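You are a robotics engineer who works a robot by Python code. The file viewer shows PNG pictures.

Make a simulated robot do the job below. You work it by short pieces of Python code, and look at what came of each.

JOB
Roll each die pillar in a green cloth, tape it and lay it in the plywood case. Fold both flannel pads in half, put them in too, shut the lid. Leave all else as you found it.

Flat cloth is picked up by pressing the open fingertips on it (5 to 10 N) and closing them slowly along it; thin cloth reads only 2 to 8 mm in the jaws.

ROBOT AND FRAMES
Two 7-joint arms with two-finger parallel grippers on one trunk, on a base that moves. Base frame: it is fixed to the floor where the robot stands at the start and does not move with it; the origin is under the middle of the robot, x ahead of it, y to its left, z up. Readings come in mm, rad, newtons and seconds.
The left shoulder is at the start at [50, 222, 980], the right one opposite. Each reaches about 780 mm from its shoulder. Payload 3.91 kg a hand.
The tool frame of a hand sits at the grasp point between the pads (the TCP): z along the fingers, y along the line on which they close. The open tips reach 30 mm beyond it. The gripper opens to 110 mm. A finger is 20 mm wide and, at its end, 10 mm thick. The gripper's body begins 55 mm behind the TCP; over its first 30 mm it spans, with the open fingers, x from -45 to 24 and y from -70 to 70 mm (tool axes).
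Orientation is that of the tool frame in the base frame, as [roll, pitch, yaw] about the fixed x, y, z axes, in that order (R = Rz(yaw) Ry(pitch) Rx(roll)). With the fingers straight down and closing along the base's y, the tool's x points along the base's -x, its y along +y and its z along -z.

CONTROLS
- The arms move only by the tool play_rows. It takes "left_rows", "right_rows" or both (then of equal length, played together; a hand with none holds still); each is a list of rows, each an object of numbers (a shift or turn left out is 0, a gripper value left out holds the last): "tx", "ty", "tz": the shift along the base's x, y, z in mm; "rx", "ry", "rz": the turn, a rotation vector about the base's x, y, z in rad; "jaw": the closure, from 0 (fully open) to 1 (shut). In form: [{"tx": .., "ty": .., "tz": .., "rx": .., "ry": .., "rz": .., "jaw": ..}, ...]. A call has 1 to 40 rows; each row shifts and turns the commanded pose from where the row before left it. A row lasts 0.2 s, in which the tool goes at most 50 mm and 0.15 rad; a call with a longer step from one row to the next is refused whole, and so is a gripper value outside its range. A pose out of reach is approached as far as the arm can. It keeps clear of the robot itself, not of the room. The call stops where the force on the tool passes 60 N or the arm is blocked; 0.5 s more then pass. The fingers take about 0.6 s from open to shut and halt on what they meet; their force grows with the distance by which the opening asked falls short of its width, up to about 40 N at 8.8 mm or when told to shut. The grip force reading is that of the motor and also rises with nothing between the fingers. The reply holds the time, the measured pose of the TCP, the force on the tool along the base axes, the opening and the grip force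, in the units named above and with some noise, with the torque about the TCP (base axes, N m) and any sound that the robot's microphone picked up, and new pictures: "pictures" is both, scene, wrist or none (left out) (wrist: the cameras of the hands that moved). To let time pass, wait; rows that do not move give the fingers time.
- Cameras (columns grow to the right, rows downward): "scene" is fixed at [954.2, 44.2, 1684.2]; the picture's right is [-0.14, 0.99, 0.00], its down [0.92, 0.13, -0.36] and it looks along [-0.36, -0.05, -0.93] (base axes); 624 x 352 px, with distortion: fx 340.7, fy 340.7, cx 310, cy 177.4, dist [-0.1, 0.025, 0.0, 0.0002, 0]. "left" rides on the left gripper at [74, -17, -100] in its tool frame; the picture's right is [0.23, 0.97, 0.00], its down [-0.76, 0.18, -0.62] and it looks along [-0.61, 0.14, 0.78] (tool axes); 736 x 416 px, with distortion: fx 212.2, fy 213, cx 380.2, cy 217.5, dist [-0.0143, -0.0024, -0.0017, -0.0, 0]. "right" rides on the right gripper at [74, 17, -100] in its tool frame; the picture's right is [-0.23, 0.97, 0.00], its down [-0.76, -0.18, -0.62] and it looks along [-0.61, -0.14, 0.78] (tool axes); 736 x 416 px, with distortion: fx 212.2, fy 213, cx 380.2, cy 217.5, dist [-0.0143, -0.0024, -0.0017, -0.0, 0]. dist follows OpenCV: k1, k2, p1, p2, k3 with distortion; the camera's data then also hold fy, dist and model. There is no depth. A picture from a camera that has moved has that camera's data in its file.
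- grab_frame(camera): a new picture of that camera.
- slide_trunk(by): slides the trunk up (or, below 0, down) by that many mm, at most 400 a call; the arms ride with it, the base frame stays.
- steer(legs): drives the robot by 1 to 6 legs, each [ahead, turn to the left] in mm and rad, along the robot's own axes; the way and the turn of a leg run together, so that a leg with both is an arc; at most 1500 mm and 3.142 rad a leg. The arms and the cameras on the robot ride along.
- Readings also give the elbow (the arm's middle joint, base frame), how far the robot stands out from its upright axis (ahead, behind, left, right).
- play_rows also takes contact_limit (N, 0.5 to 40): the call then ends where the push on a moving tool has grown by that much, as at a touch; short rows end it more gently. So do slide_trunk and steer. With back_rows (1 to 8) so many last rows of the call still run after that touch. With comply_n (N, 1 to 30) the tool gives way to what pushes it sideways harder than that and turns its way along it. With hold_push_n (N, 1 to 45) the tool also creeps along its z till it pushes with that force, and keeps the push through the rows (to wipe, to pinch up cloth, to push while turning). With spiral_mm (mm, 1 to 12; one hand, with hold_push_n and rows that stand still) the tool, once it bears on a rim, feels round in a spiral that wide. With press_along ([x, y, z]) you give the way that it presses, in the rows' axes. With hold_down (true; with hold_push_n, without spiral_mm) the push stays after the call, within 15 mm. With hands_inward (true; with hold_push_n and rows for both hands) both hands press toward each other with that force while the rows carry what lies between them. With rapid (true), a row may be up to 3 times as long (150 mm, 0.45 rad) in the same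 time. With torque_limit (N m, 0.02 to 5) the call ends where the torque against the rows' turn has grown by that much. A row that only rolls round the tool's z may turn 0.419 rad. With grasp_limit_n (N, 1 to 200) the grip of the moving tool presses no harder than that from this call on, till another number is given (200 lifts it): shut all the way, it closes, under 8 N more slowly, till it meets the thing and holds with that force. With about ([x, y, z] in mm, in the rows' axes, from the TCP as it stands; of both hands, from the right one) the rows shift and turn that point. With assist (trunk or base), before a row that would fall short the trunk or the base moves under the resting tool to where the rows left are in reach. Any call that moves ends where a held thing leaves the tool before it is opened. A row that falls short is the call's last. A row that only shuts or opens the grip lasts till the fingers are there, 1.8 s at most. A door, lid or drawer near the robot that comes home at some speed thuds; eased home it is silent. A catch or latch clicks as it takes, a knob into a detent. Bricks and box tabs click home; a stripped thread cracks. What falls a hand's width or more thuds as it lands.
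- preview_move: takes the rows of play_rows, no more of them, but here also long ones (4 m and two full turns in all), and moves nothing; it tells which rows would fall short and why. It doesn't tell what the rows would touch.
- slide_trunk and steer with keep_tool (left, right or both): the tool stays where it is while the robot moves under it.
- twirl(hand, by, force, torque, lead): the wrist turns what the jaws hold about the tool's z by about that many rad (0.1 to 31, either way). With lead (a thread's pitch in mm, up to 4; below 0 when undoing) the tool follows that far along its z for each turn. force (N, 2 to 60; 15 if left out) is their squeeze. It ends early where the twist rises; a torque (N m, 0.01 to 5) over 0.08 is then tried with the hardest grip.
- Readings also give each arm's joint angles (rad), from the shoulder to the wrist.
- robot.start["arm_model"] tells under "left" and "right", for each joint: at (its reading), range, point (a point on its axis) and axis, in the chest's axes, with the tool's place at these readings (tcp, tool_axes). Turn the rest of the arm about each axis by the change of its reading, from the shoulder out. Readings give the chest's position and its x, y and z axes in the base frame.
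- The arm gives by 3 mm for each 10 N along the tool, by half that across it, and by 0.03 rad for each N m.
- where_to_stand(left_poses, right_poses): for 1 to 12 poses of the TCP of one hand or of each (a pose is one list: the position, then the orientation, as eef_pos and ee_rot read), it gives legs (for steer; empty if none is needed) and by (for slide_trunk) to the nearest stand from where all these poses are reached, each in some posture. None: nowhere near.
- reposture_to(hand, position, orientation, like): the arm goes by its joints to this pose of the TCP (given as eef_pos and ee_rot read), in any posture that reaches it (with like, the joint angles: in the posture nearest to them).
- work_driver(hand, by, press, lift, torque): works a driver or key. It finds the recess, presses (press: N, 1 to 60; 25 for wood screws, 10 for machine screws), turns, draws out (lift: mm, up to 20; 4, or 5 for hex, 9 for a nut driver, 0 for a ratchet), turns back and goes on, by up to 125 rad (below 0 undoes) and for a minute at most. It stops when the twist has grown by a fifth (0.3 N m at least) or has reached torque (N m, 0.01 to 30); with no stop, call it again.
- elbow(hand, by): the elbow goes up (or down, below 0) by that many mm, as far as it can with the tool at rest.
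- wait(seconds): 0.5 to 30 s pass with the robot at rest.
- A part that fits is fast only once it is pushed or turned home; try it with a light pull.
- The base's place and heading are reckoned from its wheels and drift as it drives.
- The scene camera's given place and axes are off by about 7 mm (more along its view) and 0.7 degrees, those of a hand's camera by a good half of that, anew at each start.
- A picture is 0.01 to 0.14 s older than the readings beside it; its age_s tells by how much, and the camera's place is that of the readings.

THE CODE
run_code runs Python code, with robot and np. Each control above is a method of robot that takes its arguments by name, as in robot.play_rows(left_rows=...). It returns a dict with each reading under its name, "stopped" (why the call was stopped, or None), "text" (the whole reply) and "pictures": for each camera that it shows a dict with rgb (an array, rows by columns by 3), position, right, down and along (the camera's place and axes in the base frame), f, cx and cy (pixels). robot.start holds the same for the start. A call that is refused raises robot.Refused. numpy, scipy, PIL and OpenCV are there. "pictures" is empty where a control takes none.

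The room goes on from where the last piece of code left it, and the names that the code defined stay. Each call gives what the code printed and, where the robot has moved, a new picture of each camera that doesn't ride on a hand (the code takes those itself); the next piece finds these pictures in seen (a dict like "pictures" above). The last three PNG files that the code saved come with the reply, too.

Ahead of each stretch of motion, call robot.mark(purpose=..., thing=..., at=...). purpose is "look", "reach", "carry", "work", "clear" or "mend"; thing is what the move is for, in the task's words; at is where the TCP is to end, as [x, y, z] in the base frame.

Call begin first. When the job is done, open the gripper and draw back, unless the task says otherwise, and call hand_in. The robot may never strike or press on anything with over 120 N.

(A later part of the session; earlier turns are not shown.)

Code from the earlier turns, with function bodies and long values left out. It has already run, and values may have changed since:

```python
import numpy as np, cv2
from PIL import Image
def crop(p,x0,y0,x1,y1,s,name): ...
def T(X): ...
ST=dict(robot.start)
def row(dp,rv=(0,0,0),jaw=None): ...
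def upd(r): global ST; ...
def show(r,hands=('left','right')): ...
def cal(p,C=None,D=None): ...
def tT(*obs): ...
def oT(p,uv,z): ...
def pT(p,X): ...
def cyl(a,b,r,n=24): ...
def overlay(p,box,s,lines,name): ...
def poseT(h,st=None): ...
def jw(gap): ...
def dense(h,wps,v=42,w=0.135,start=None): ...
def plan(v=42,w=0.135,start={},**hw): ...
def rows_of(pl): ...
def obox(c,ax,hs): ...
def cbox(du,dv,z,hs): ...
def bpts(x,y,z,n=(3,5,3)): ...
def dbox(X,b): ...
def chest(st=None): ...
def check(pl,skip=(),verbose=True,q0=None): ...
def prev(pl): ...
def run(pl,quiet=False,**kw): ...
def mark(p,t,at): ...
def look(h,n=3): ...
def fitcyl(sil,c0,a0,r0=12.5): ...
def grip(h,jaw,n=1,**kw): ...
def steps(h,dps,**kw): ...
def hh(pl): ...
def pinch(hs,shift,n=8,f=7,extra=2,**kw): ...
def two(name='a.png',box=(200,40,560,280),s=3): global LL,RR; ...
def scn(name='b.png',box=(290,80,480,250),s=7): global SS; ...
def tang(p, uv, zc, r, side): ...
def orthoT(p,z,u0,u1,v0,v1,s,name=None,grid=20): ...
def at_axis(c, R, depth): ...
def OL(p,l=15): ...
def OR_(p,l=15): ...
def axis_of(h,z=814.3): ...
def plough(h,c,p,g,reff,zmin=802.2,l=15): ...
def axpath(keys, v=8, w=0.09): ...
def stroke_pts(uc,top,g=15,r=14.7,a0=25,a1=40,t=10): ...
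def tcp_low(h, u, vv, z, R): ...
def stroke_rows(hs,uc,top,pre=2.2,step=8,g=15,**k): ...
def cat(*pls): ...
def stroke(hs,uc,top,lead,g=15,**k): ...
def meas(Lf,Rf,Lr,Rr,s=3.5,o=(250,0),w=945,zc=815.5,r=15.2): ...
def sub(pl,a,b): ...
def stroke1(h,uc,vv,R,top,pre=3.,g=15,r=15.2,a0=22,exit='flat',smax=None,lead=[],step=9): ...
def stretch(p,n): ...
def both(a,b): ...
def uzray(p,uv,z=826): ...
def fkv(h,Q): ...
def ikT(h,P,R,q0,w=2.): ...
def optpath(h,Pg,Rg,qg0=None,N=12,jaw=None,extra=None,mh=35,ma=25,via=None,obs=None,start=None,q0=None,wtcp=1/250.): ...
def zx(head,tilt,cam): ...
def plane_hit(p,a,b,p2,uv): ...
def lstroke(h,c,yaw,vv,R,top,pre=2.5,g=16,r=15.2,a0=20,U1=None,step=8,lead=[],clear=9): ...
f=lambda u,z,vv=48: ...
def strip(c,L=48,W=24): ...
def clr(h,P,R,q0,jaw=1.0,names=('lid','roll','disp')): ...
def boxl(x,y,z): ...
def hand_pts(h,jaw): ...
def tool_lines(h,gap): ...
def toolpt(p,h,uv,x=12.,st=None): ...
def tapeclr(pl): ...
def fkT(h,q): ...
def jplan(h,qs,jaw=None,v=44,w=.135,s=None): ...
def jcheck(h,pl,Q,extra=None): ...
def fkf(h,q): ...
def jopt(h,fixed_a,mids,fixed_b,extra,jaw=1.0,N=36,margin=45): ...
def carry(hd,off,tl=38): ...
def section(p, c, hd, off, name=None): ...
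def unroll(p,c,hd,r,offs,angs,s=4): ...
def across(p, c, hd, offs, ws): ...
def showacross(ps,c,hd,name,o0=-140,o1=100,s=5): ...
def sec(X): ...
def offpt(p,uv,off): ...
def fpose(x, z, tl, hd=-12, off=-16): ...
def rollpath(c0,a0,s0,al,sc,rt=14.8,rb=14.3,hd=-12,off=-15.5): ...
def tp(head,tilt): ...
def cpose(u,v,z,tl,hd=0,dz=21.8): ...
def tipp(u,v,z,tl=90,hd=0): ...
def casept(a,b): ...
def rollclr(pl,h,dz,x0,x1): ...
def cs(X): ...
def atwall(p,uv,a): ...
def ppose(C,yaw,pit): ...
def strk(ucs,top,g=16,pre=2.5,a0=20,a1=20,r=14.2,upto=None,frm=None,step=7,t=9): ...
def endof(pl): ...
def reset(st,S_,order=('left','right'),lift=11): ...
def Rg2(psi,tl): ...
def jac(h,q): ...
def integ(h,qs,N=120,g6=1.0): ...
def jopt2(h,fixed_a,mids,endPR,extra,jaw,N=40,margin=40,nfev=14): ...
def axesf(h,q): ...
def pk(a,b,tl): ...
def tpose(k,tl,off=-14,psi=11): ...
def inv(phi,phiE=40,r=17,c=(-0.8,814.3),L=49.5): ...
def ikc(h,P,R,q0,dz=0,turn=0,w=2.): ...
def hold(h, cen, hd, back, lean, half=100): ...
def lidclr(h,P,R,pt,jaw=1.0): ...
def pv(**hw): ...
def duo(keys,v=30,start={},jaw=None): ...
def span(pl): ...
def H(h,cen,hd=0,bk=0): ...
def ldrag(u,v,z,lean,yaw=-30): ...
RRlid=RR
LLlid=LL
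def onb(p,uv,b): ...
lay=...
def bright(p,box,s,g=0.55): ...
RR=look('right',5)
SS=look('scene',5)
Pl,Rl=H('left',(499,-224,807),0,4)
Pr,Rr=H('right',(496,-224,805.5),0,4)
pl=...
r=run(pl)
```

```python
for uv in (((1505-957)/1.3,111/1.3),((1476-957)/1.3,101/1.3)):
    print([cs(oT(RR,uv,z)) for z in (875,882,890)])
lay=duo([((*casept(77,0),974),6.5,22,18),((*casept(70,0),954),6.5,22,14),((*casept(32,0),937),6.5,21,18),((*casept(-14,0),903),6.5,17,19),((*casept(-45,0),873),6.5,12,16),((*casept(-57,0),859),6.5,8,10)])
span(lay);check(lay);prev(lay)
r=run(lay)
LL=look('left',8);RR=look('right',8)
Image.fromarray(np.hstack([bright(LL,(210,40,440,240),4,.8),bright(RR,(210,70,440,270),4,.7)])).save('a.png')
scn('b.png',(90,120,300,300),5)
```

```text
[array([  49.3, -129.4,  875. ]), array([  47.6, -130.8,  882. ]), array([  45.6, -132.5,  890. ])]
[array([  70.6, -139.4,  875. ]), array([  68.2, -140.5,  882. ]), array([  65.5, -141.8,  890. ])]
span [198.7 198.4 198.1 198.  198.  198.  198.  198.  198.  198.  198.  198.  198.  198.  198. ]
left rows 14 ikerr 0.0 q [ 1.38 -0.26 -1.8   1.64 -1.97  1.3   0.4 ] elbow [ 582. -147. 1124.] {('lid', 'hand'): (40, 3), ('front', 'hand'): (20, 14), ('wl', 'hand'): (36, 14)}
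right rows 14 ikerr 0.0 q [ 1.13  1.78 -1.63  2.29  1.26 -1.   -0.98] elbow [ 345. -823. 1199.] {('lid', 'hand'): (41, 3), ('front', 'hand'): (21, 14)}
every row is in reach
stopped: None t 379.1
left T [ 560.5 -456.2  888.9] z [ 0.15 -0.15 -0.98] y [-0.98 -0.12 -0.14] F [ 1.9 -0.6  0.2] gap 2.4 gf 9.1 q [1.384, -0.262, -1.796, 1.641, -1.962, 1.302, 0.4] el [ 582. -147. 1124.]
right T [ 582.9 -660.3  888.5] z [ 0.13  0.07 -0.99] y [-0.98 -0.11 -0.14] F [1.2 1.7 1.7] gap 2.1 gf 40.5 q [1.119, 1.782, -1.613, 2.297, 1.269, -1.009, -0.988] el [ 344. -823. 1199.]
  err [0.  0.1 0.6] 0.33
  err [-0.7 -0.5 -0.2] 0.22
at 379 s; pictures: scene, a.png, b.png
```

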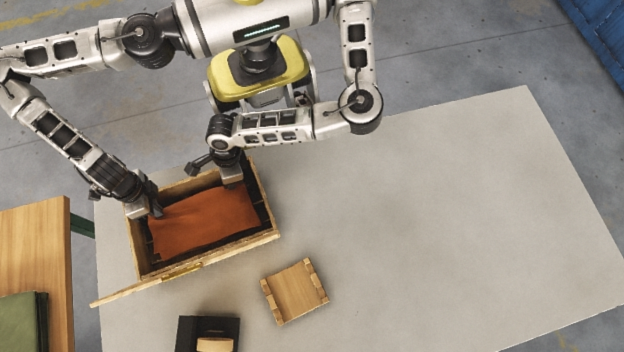

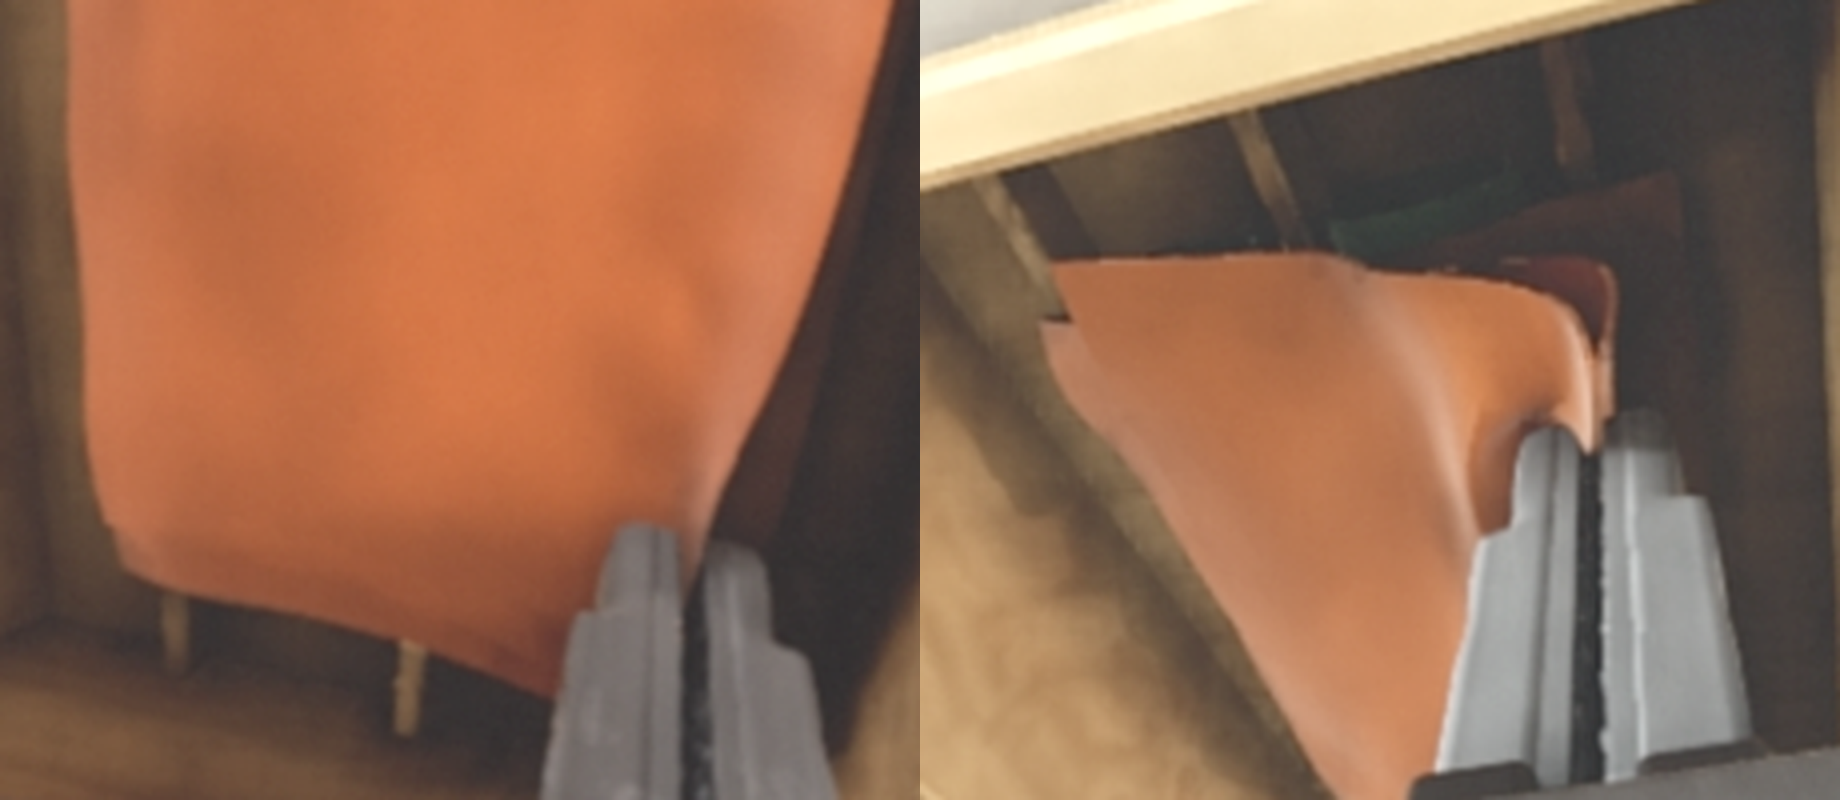

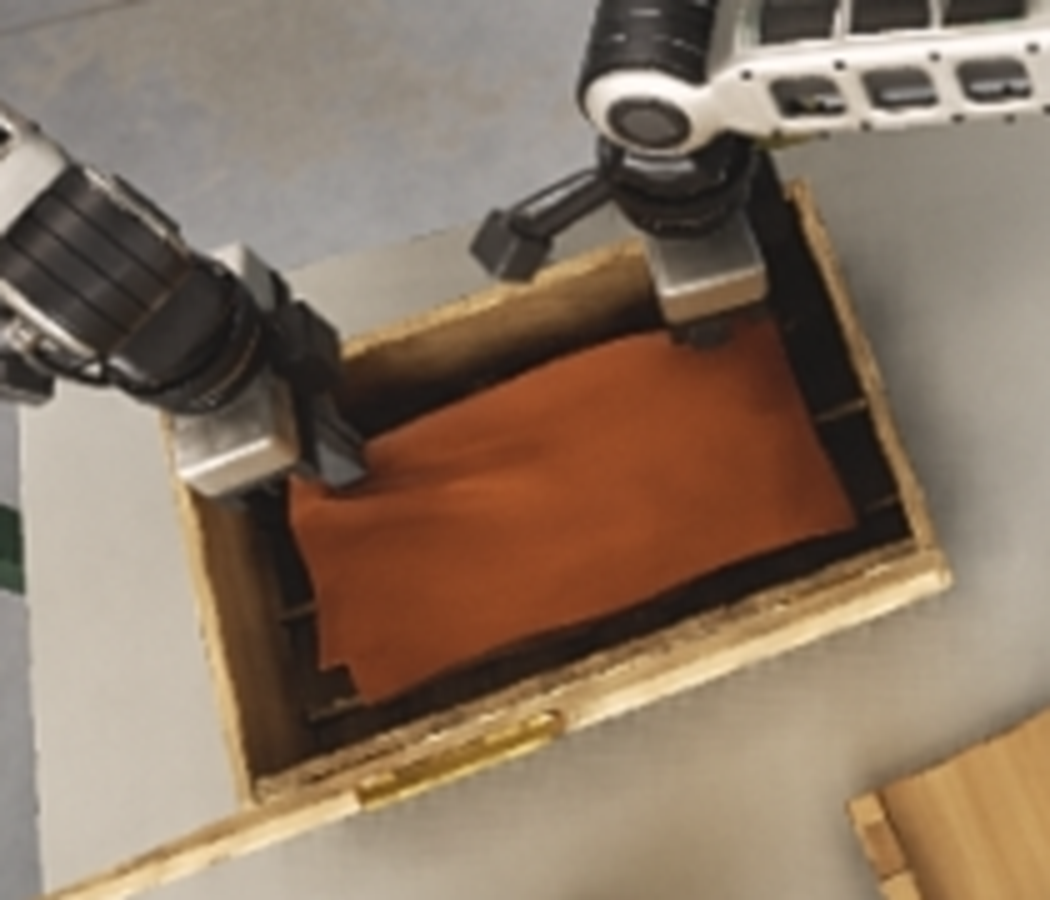

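```python
pl=duo([((*casept(-58,0),860),6.5,8,2,jw(14)),((*casept(-57,0),866),6.5,7,5,jw(27)),((*casept(-48,0),930),6.5,4,24,jw(40))])
check(pl);prev(pl)
mark('clear','folded orange flannel pad in the case',pl['right'][0][-1])
r=run(pl)
LL=look('left',6);RR=look('right',6)
Image.fromarray(np.hstack([bright(LL,(190,0,490,260),3,.8),bright(RR,(210,20,510,280),3,.7)])).save('a.png')
scn('b.png',(90,120,300,300),5)
```

```text
left rows 6 ikerr 0.0 q [ 1.48 -0.23 -1.62  1.64 -1.78  1.4   0.31] elbow [ 589. -137. 1154.] {('front', 'hand'): (11, 3), ('wl', 'hand'): (37, 1)}
right rows 6 ikerr 0.0 q [ 1.24  1.79 -1.41  2.3   1.53 -1.32 -1.05] elbow [ 343. -823. 1198.] {('front', 'hand'): (11, 3)}
every row is in reach
stopped: None t 381.0
left T [ 571.1 -455.3  959.4] z [ 0.09 -0.17 -0.98] y [-0.99 -0.11 -0.07] F [ 0.9 -0.   0.5] gap 40.6 gf 0.0 q [1.485, -0.23, -1.623, 1.644, -1.777, 1.398, 0.304] el [ 589. -138. 1155.]
right T [ 594.8 -658.6  959.9] z [ 0.07  0.06 -1.  ] y [-0.99 -0.11 -0.07] F [-1.1  0.9  0.8] gap 41.3 gf 0.1 q [1.218, 1.789, -1.391, 2.297, 1.529, -1.306, -1.052] el [ 342. -823. 1200.]
  err [-0.4 -0.2 -0.1] 0.3
  err [ 0.1 -0.   0. ] 0.3
at 381 s; pictures: scene, a.png, b.png
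```

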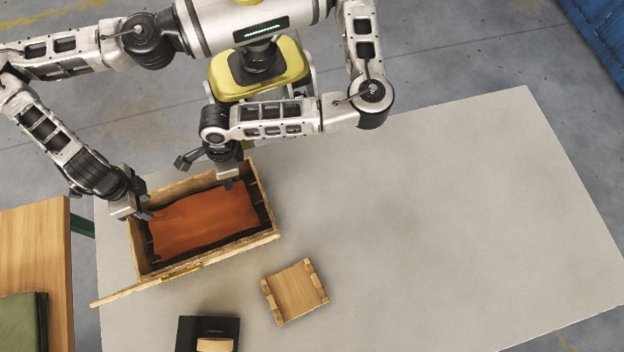

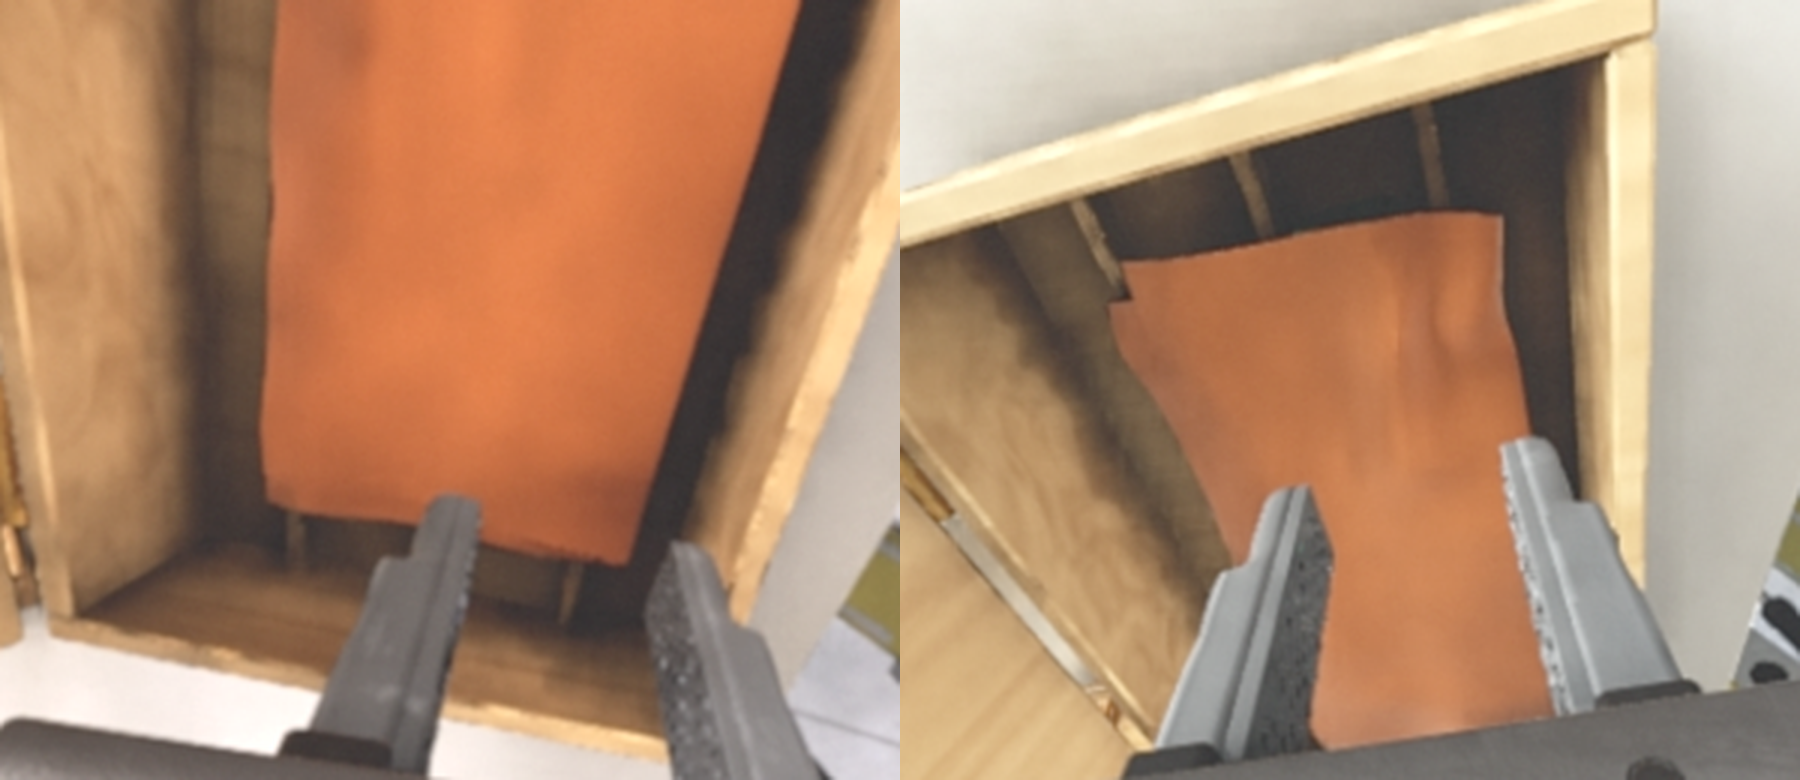

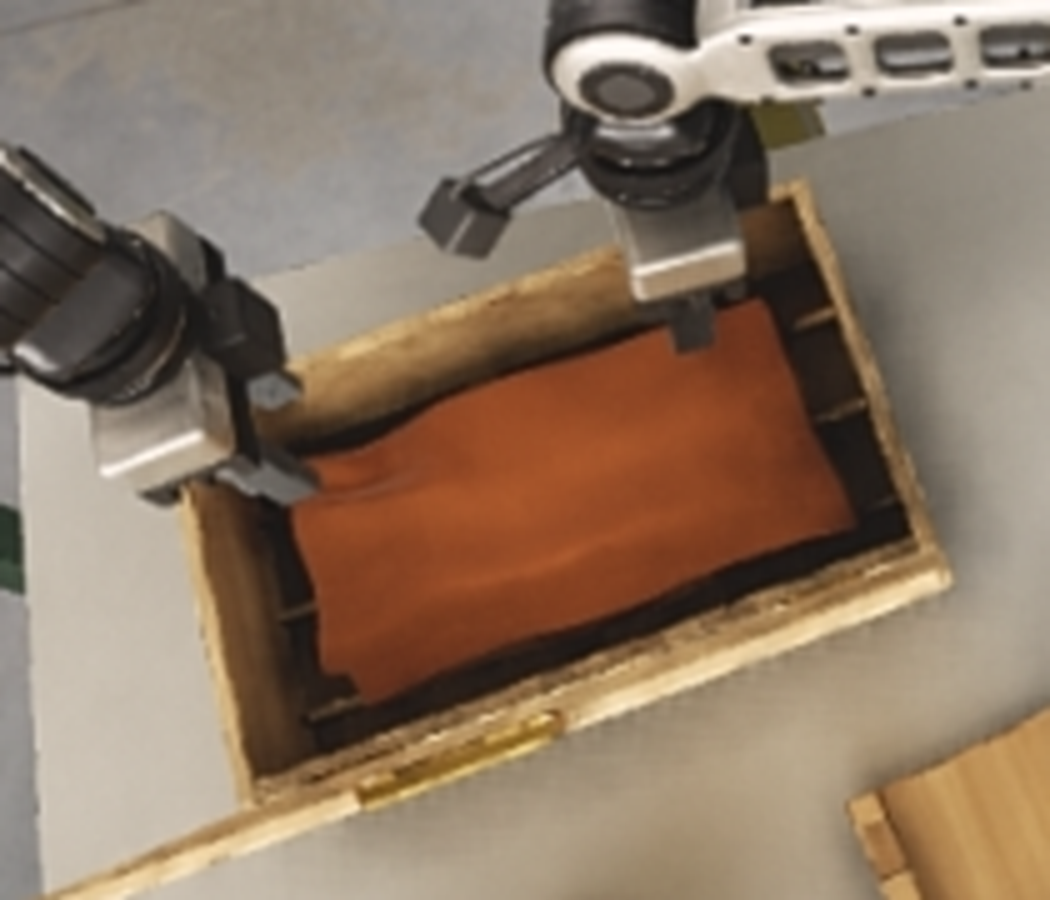

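```python
for nm,uv,z in (('top corner',(210+(1125-900)/3,20+263/3),848),('low corner',(210+(1110-900)/3,20+305/3),842),('fold R',(210+(1502-900)/3,20+215/3),850)):
    print(nm,cs(oT(RR,uv,z)))
for nm,uv,z in (('top corner',(90+322/5,120+668/5),848),('low corner',(90+365/5,120+705/5),842)):
    print(nm,cs(oT(SS,uv,z)))
print(T(cal(SS)['position']))
S=look('scene',12)
crop(S,80,235,290,315,8,'a.png')
crop(S,150,252,215,290,24,'b.png')
Image.fromarray(RRlid['rgb']).resize((1472,832),Image.LANCZOS).save('c.png')
```

```text
top corner [  36.6 -145.3  848. ]
low corner [  51.3 -133.9  842. ]
fold R [ -76.1 -134.8  850. ]
top corner [  41.2 -139.3  848. ]
low corner [  65.5 -124.7  842. ]
[ 908.04 -334.58 1698.97]
at 381 s; pictures: a.png, b.png, c.png
```

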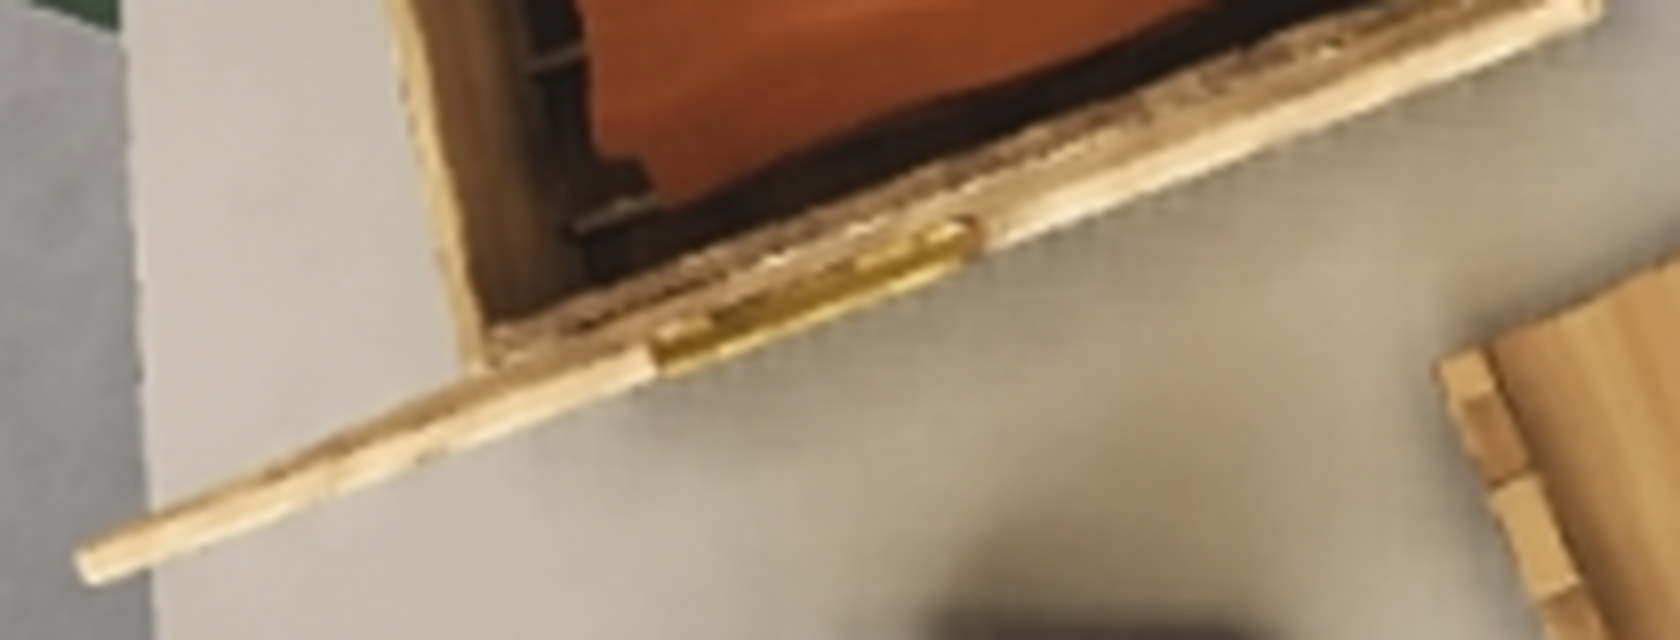

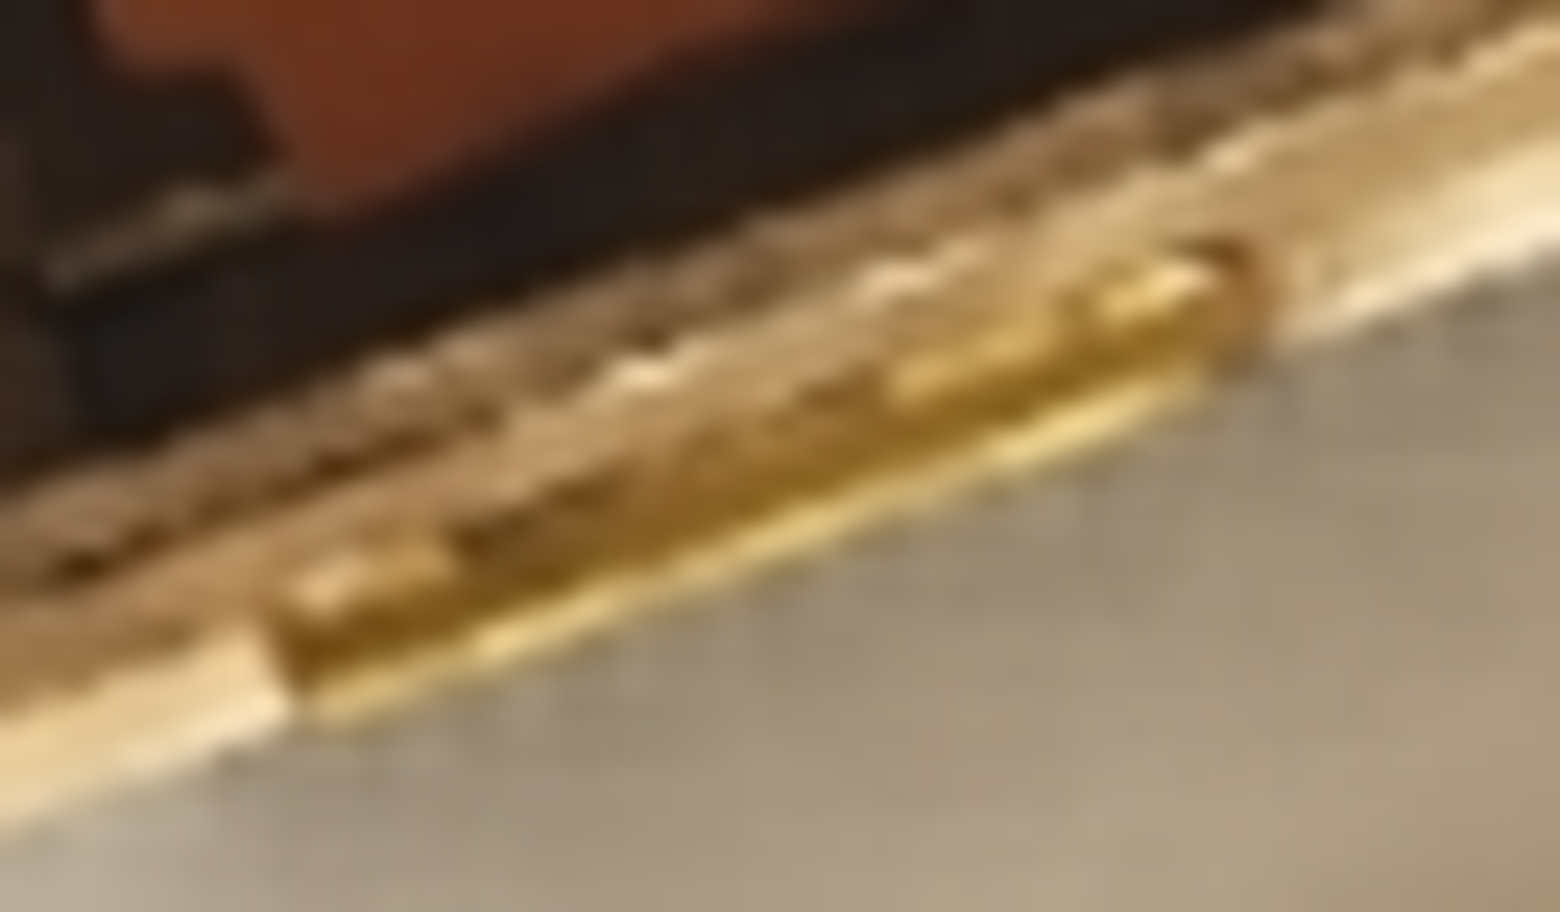

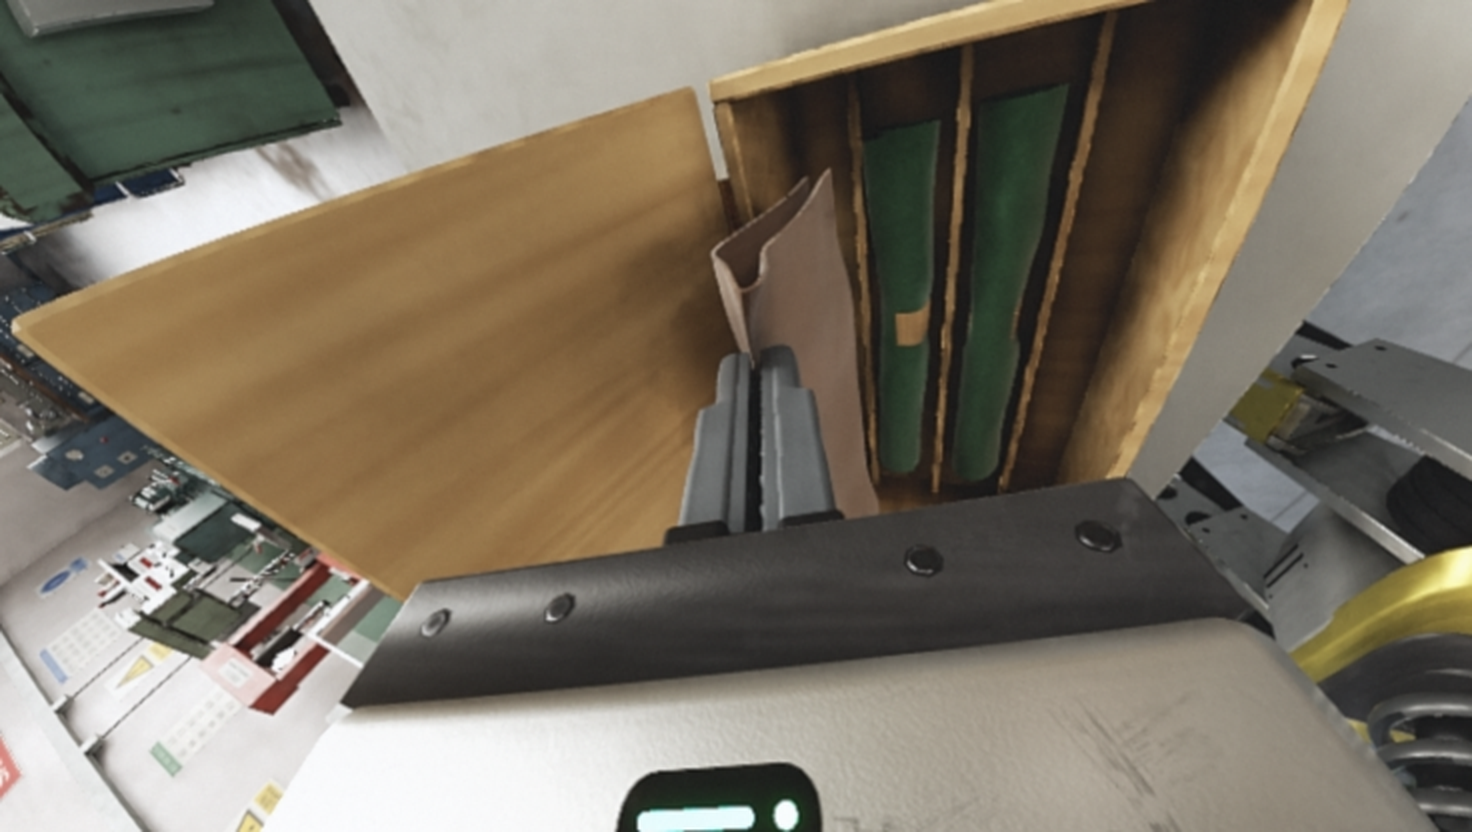

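```python
def f_(uv,box,s): return ((uv[0]+.5)/s-.5+box[0],(uv[1]+.5)/s-.5+box[1])
def TC(*o):
    X,e=tT(*o);return cs(X),np.round(e,1)
print('top R',TC((RR,f_((1125-900,263),(210,20),3)),(S,f_((592,158),(80,235),8))))
print('low R',TC((RR,f_((1110-900,305),(210,20),3)),(S,f_((668,210),(80,235),8))))
print('fold R',TC((RR,f_((1502-900,215),(210,20),3)),(SS,f_((292,462),(90,120),5))))
print('lid top R',TC((RRlid,f_((14,325),(0,0),2)),(S,f_((76,552),(80,235),8))))
print('lid top L',TC((LLlid,(148/1.3,375/1.3)),(S,f_((1592,2),(80,235),8))))
a=orthoT(RR,848,520,760,-740,-440,3);b=orthoT(LL,848,520,760,-600,-360,3);
Image.fromarray(np.hstack([a,b])).save('a.png')
orthoT(S,848,500,760,-740,-360,3,'b.png')
```

```text
top R (array([  40.2, -144.4,  841.3]), array([0.2, 0.2]))
low R (array([  60.8, -130.6,  825.7]), array([0.3, 0.3]))
fold R (array([ -75.6, -133.6,  841.6]), array([0.6, 0.6]))
lid top R (array([ 161. , -175. , 1099.7]), array([0.5, 0.5]))
lid top L (array([ 165. ,  175.2, 1099.2]), array([0.8, 0.8]))
at 381 s; pictures: a.png, b.png
```

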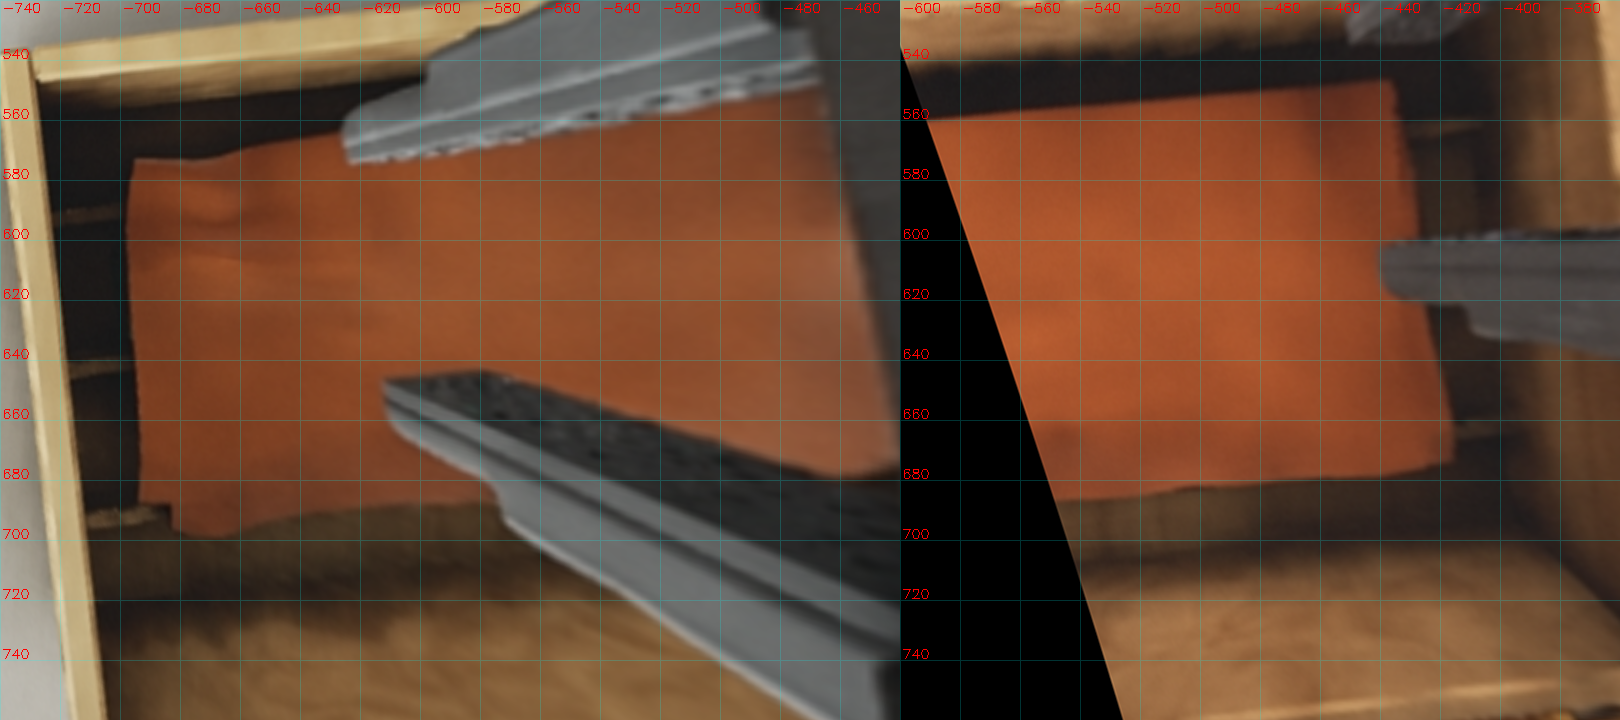

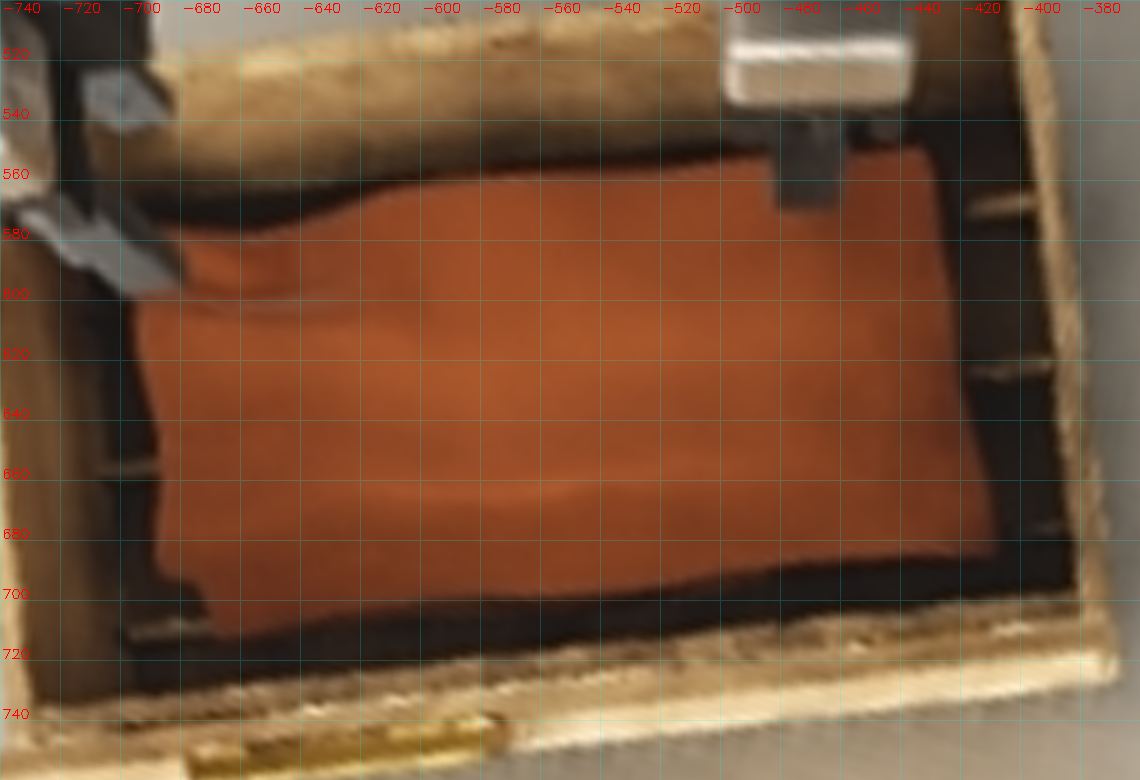

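```python
RR=look('right',14)
def enh(p,box,s,lo=1,hi=99.5):
    x0,y0,x1,y1=box;im=p['rgb'][y0:y1,x0:x1].astype(float);g=im[...,0]
    m=(im[...,0]>1.5*im[...,2])&(im[...,0]>70)
    a,b=np.percentile(g[m],[lo,hi]);g=np.clip((g-a*.8)/(b-a*.8),0,1)*255
    im=Image.fromarray(g.astype('uint8'));return np.array(im.resize((im.width*s,im.height*s),Image.BICUBIC))
Image.fromarray(enh(RR,(270,70,440,200),8)).save('a.png')
Image.fromarray(enh(S,(135,190,215,268),14)).save('b.png')
Image.fromarray(bright(RR,(270,70,440,200),8,.45)).save('c.png')
```

```text
at 381 s; pictures: a.png, b.png, c.png
```

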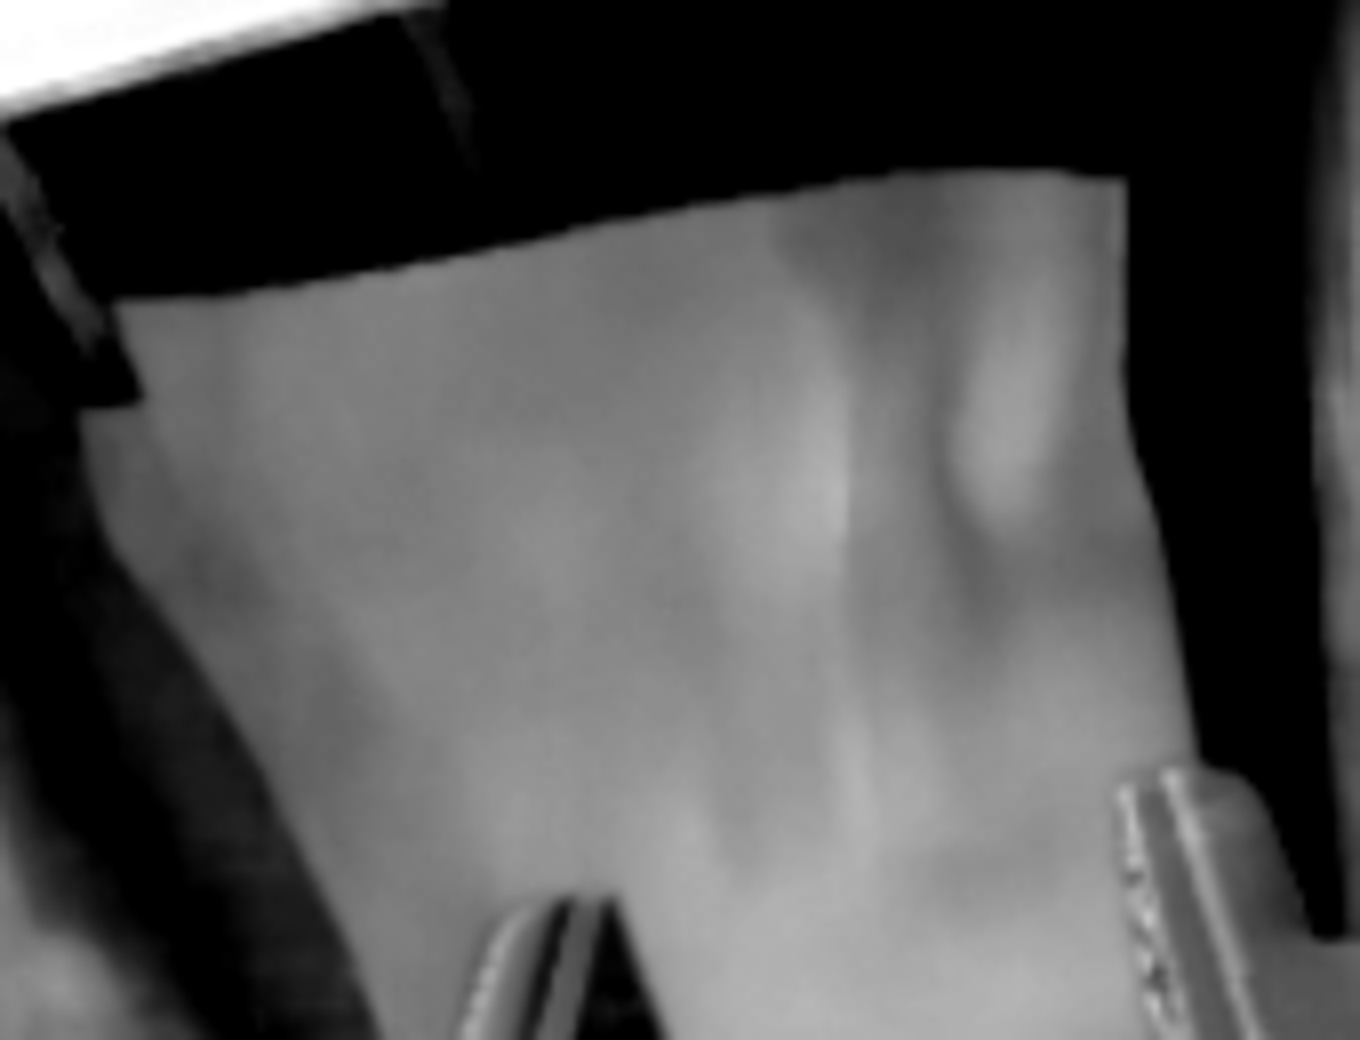

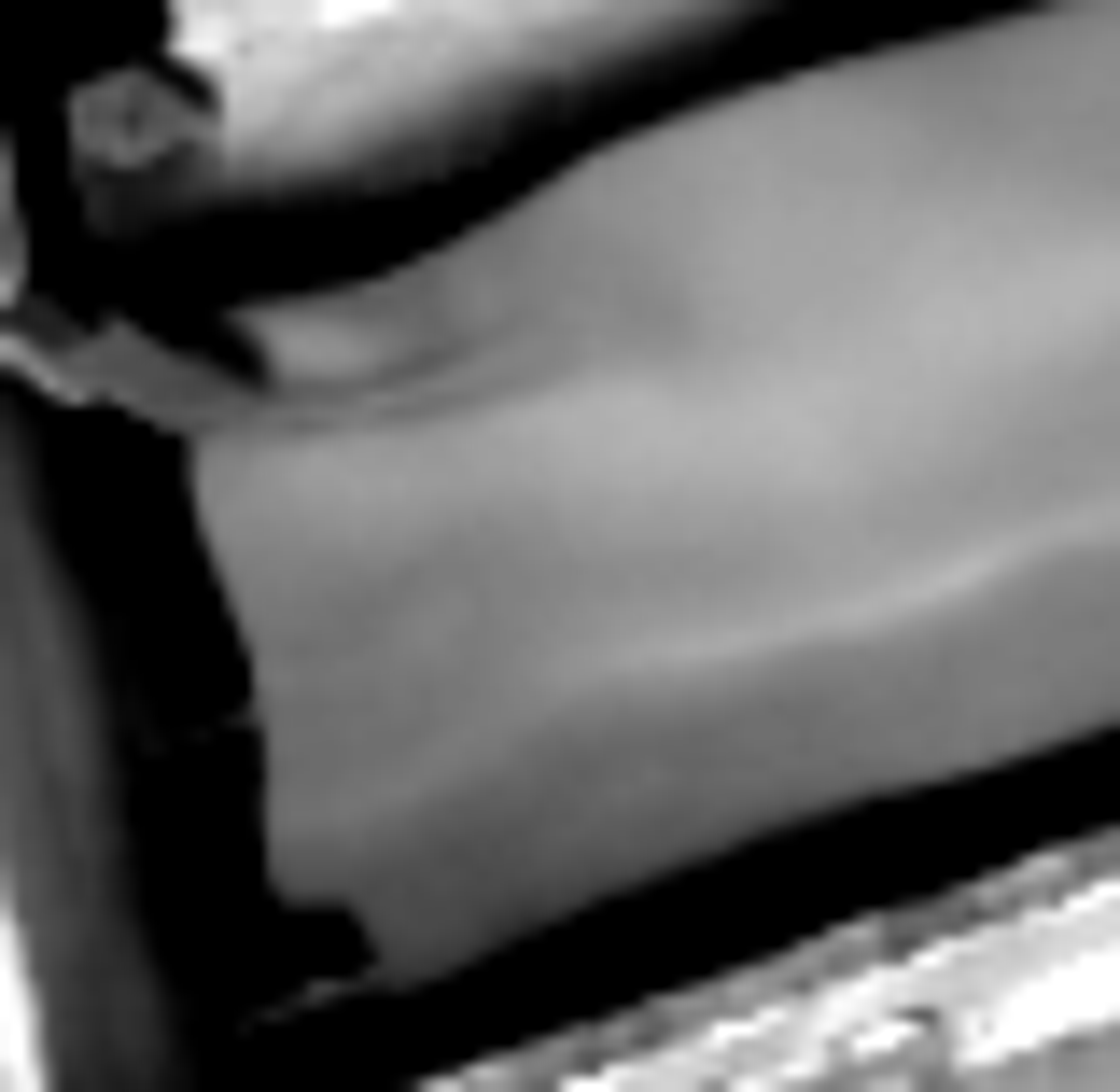

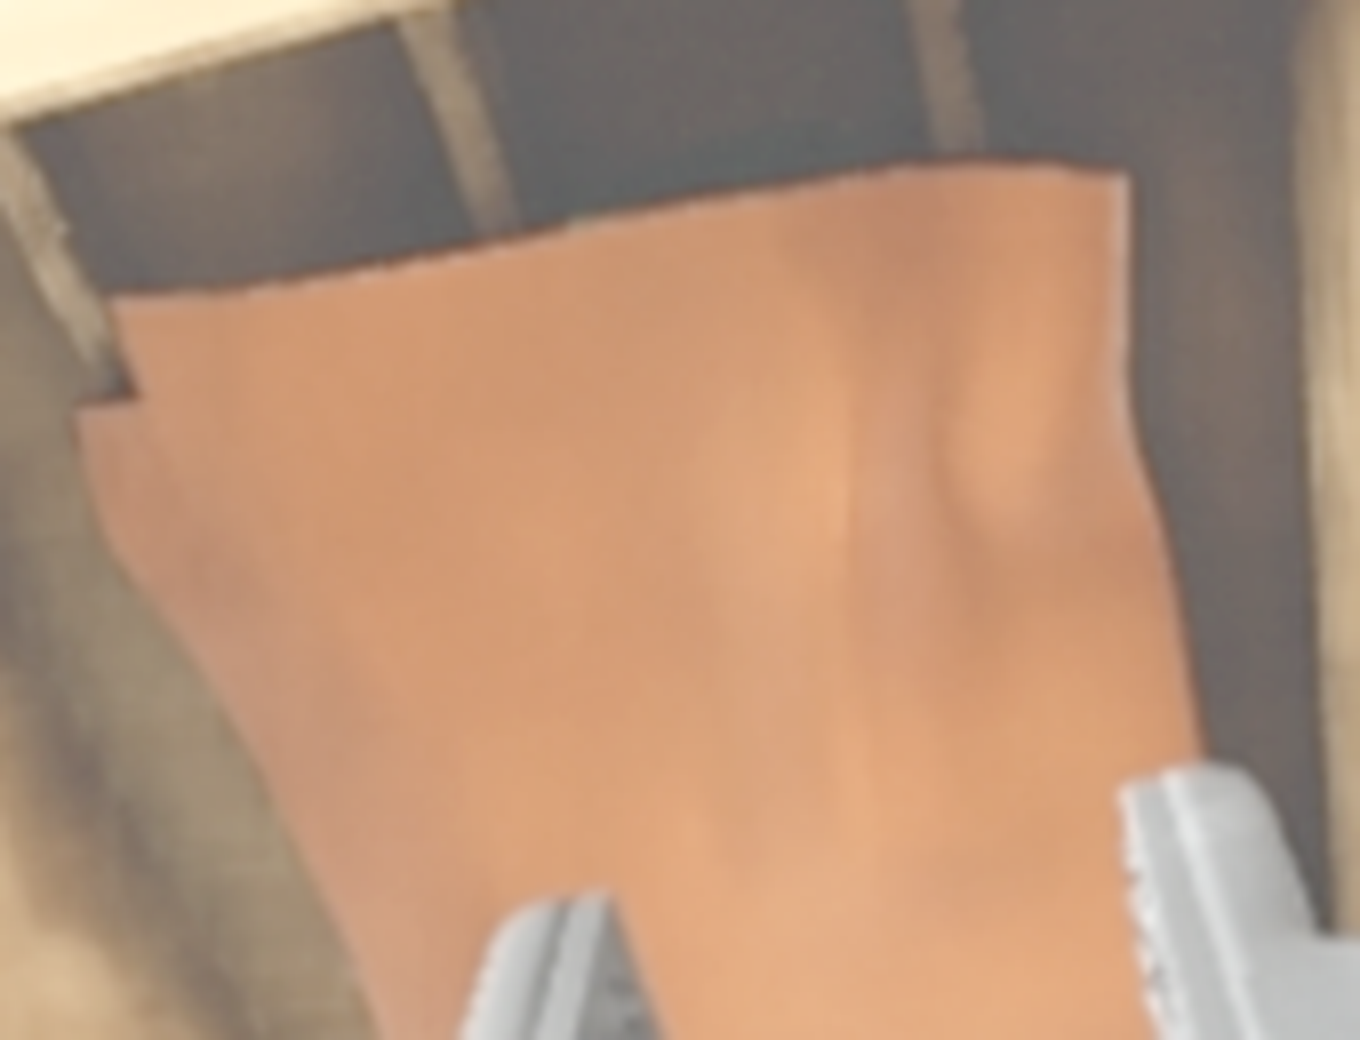

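```python
def ray(p,uv,z): return cs(oT(p,uv,z))
for nm,uv in (('crest1',(850,400)),('crest2',(848,500)),('crest3',(865,760)),('valley',(940,450)),('valley2',(985,620))):
    print(nm,[ray(RR,f_(uv,(270,70),8),z).tolist() for z in (845,855,865,875)])
for nm,uv in (('c1',(220,438)),('c2',(330,428)),('c3',(450,410)),('c4',(580,375)),('v1',(400,380))):
    print(nm,[ray(S,f_(uv,(135,190),14),z).tolist() for z in (845,855,865,875)])
# epipolar match of the right side edge between the two views
er=np.array([f_(p,(270,70),8) for p in [(115,298),(230,295),(400,268),(560,232),(700,203),(820,185),(920,170),(1030,170),(1125,180)]])
es=np.array([f_(p,(135,190),14) for p in [(275,900),(265,800),(255,680),(215,560),(190,450)]])
es=np.vstack([np.linspace(es[i],es[i+1],12) for i in range(4)])
for p in er[:7]:
    o=[(np.max(tT((RR,p),(S,q))[1]),cs(tT((RR,p),(S,q))[0])) for q in es];o.sort(key=lambda x:x[0]);print(p.round(),o[0])
```

```text
Traceback (most recent call last):
  File "code199", line 3, in <module>
    print(nm,[ray(RR,f_(uv,(270,70),8),z).tolist() for z in (845,855,865,875)])
              ~~~^^^^^^^^^^^^^^^^^^^^^^^^
  File "code199", line 1, in ray
    def ray(p,uv,z): return cs(oT(p,uv,z))
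                               ~~^^^^^^^^
  File "code13", line 4, in oT
    def oT(p,uv,z): return T(onz(cal(p),uv,z))
                             ~~~^^^^^^^^^^^^^
  File "code2", line 19, in onz
    d=ray(p,uv); o=np.array(p['position'],float)
TypeError: ray() missing 1 required positional argument: 'z'
at 381 s; pictures: none, as the robot has not moved
```

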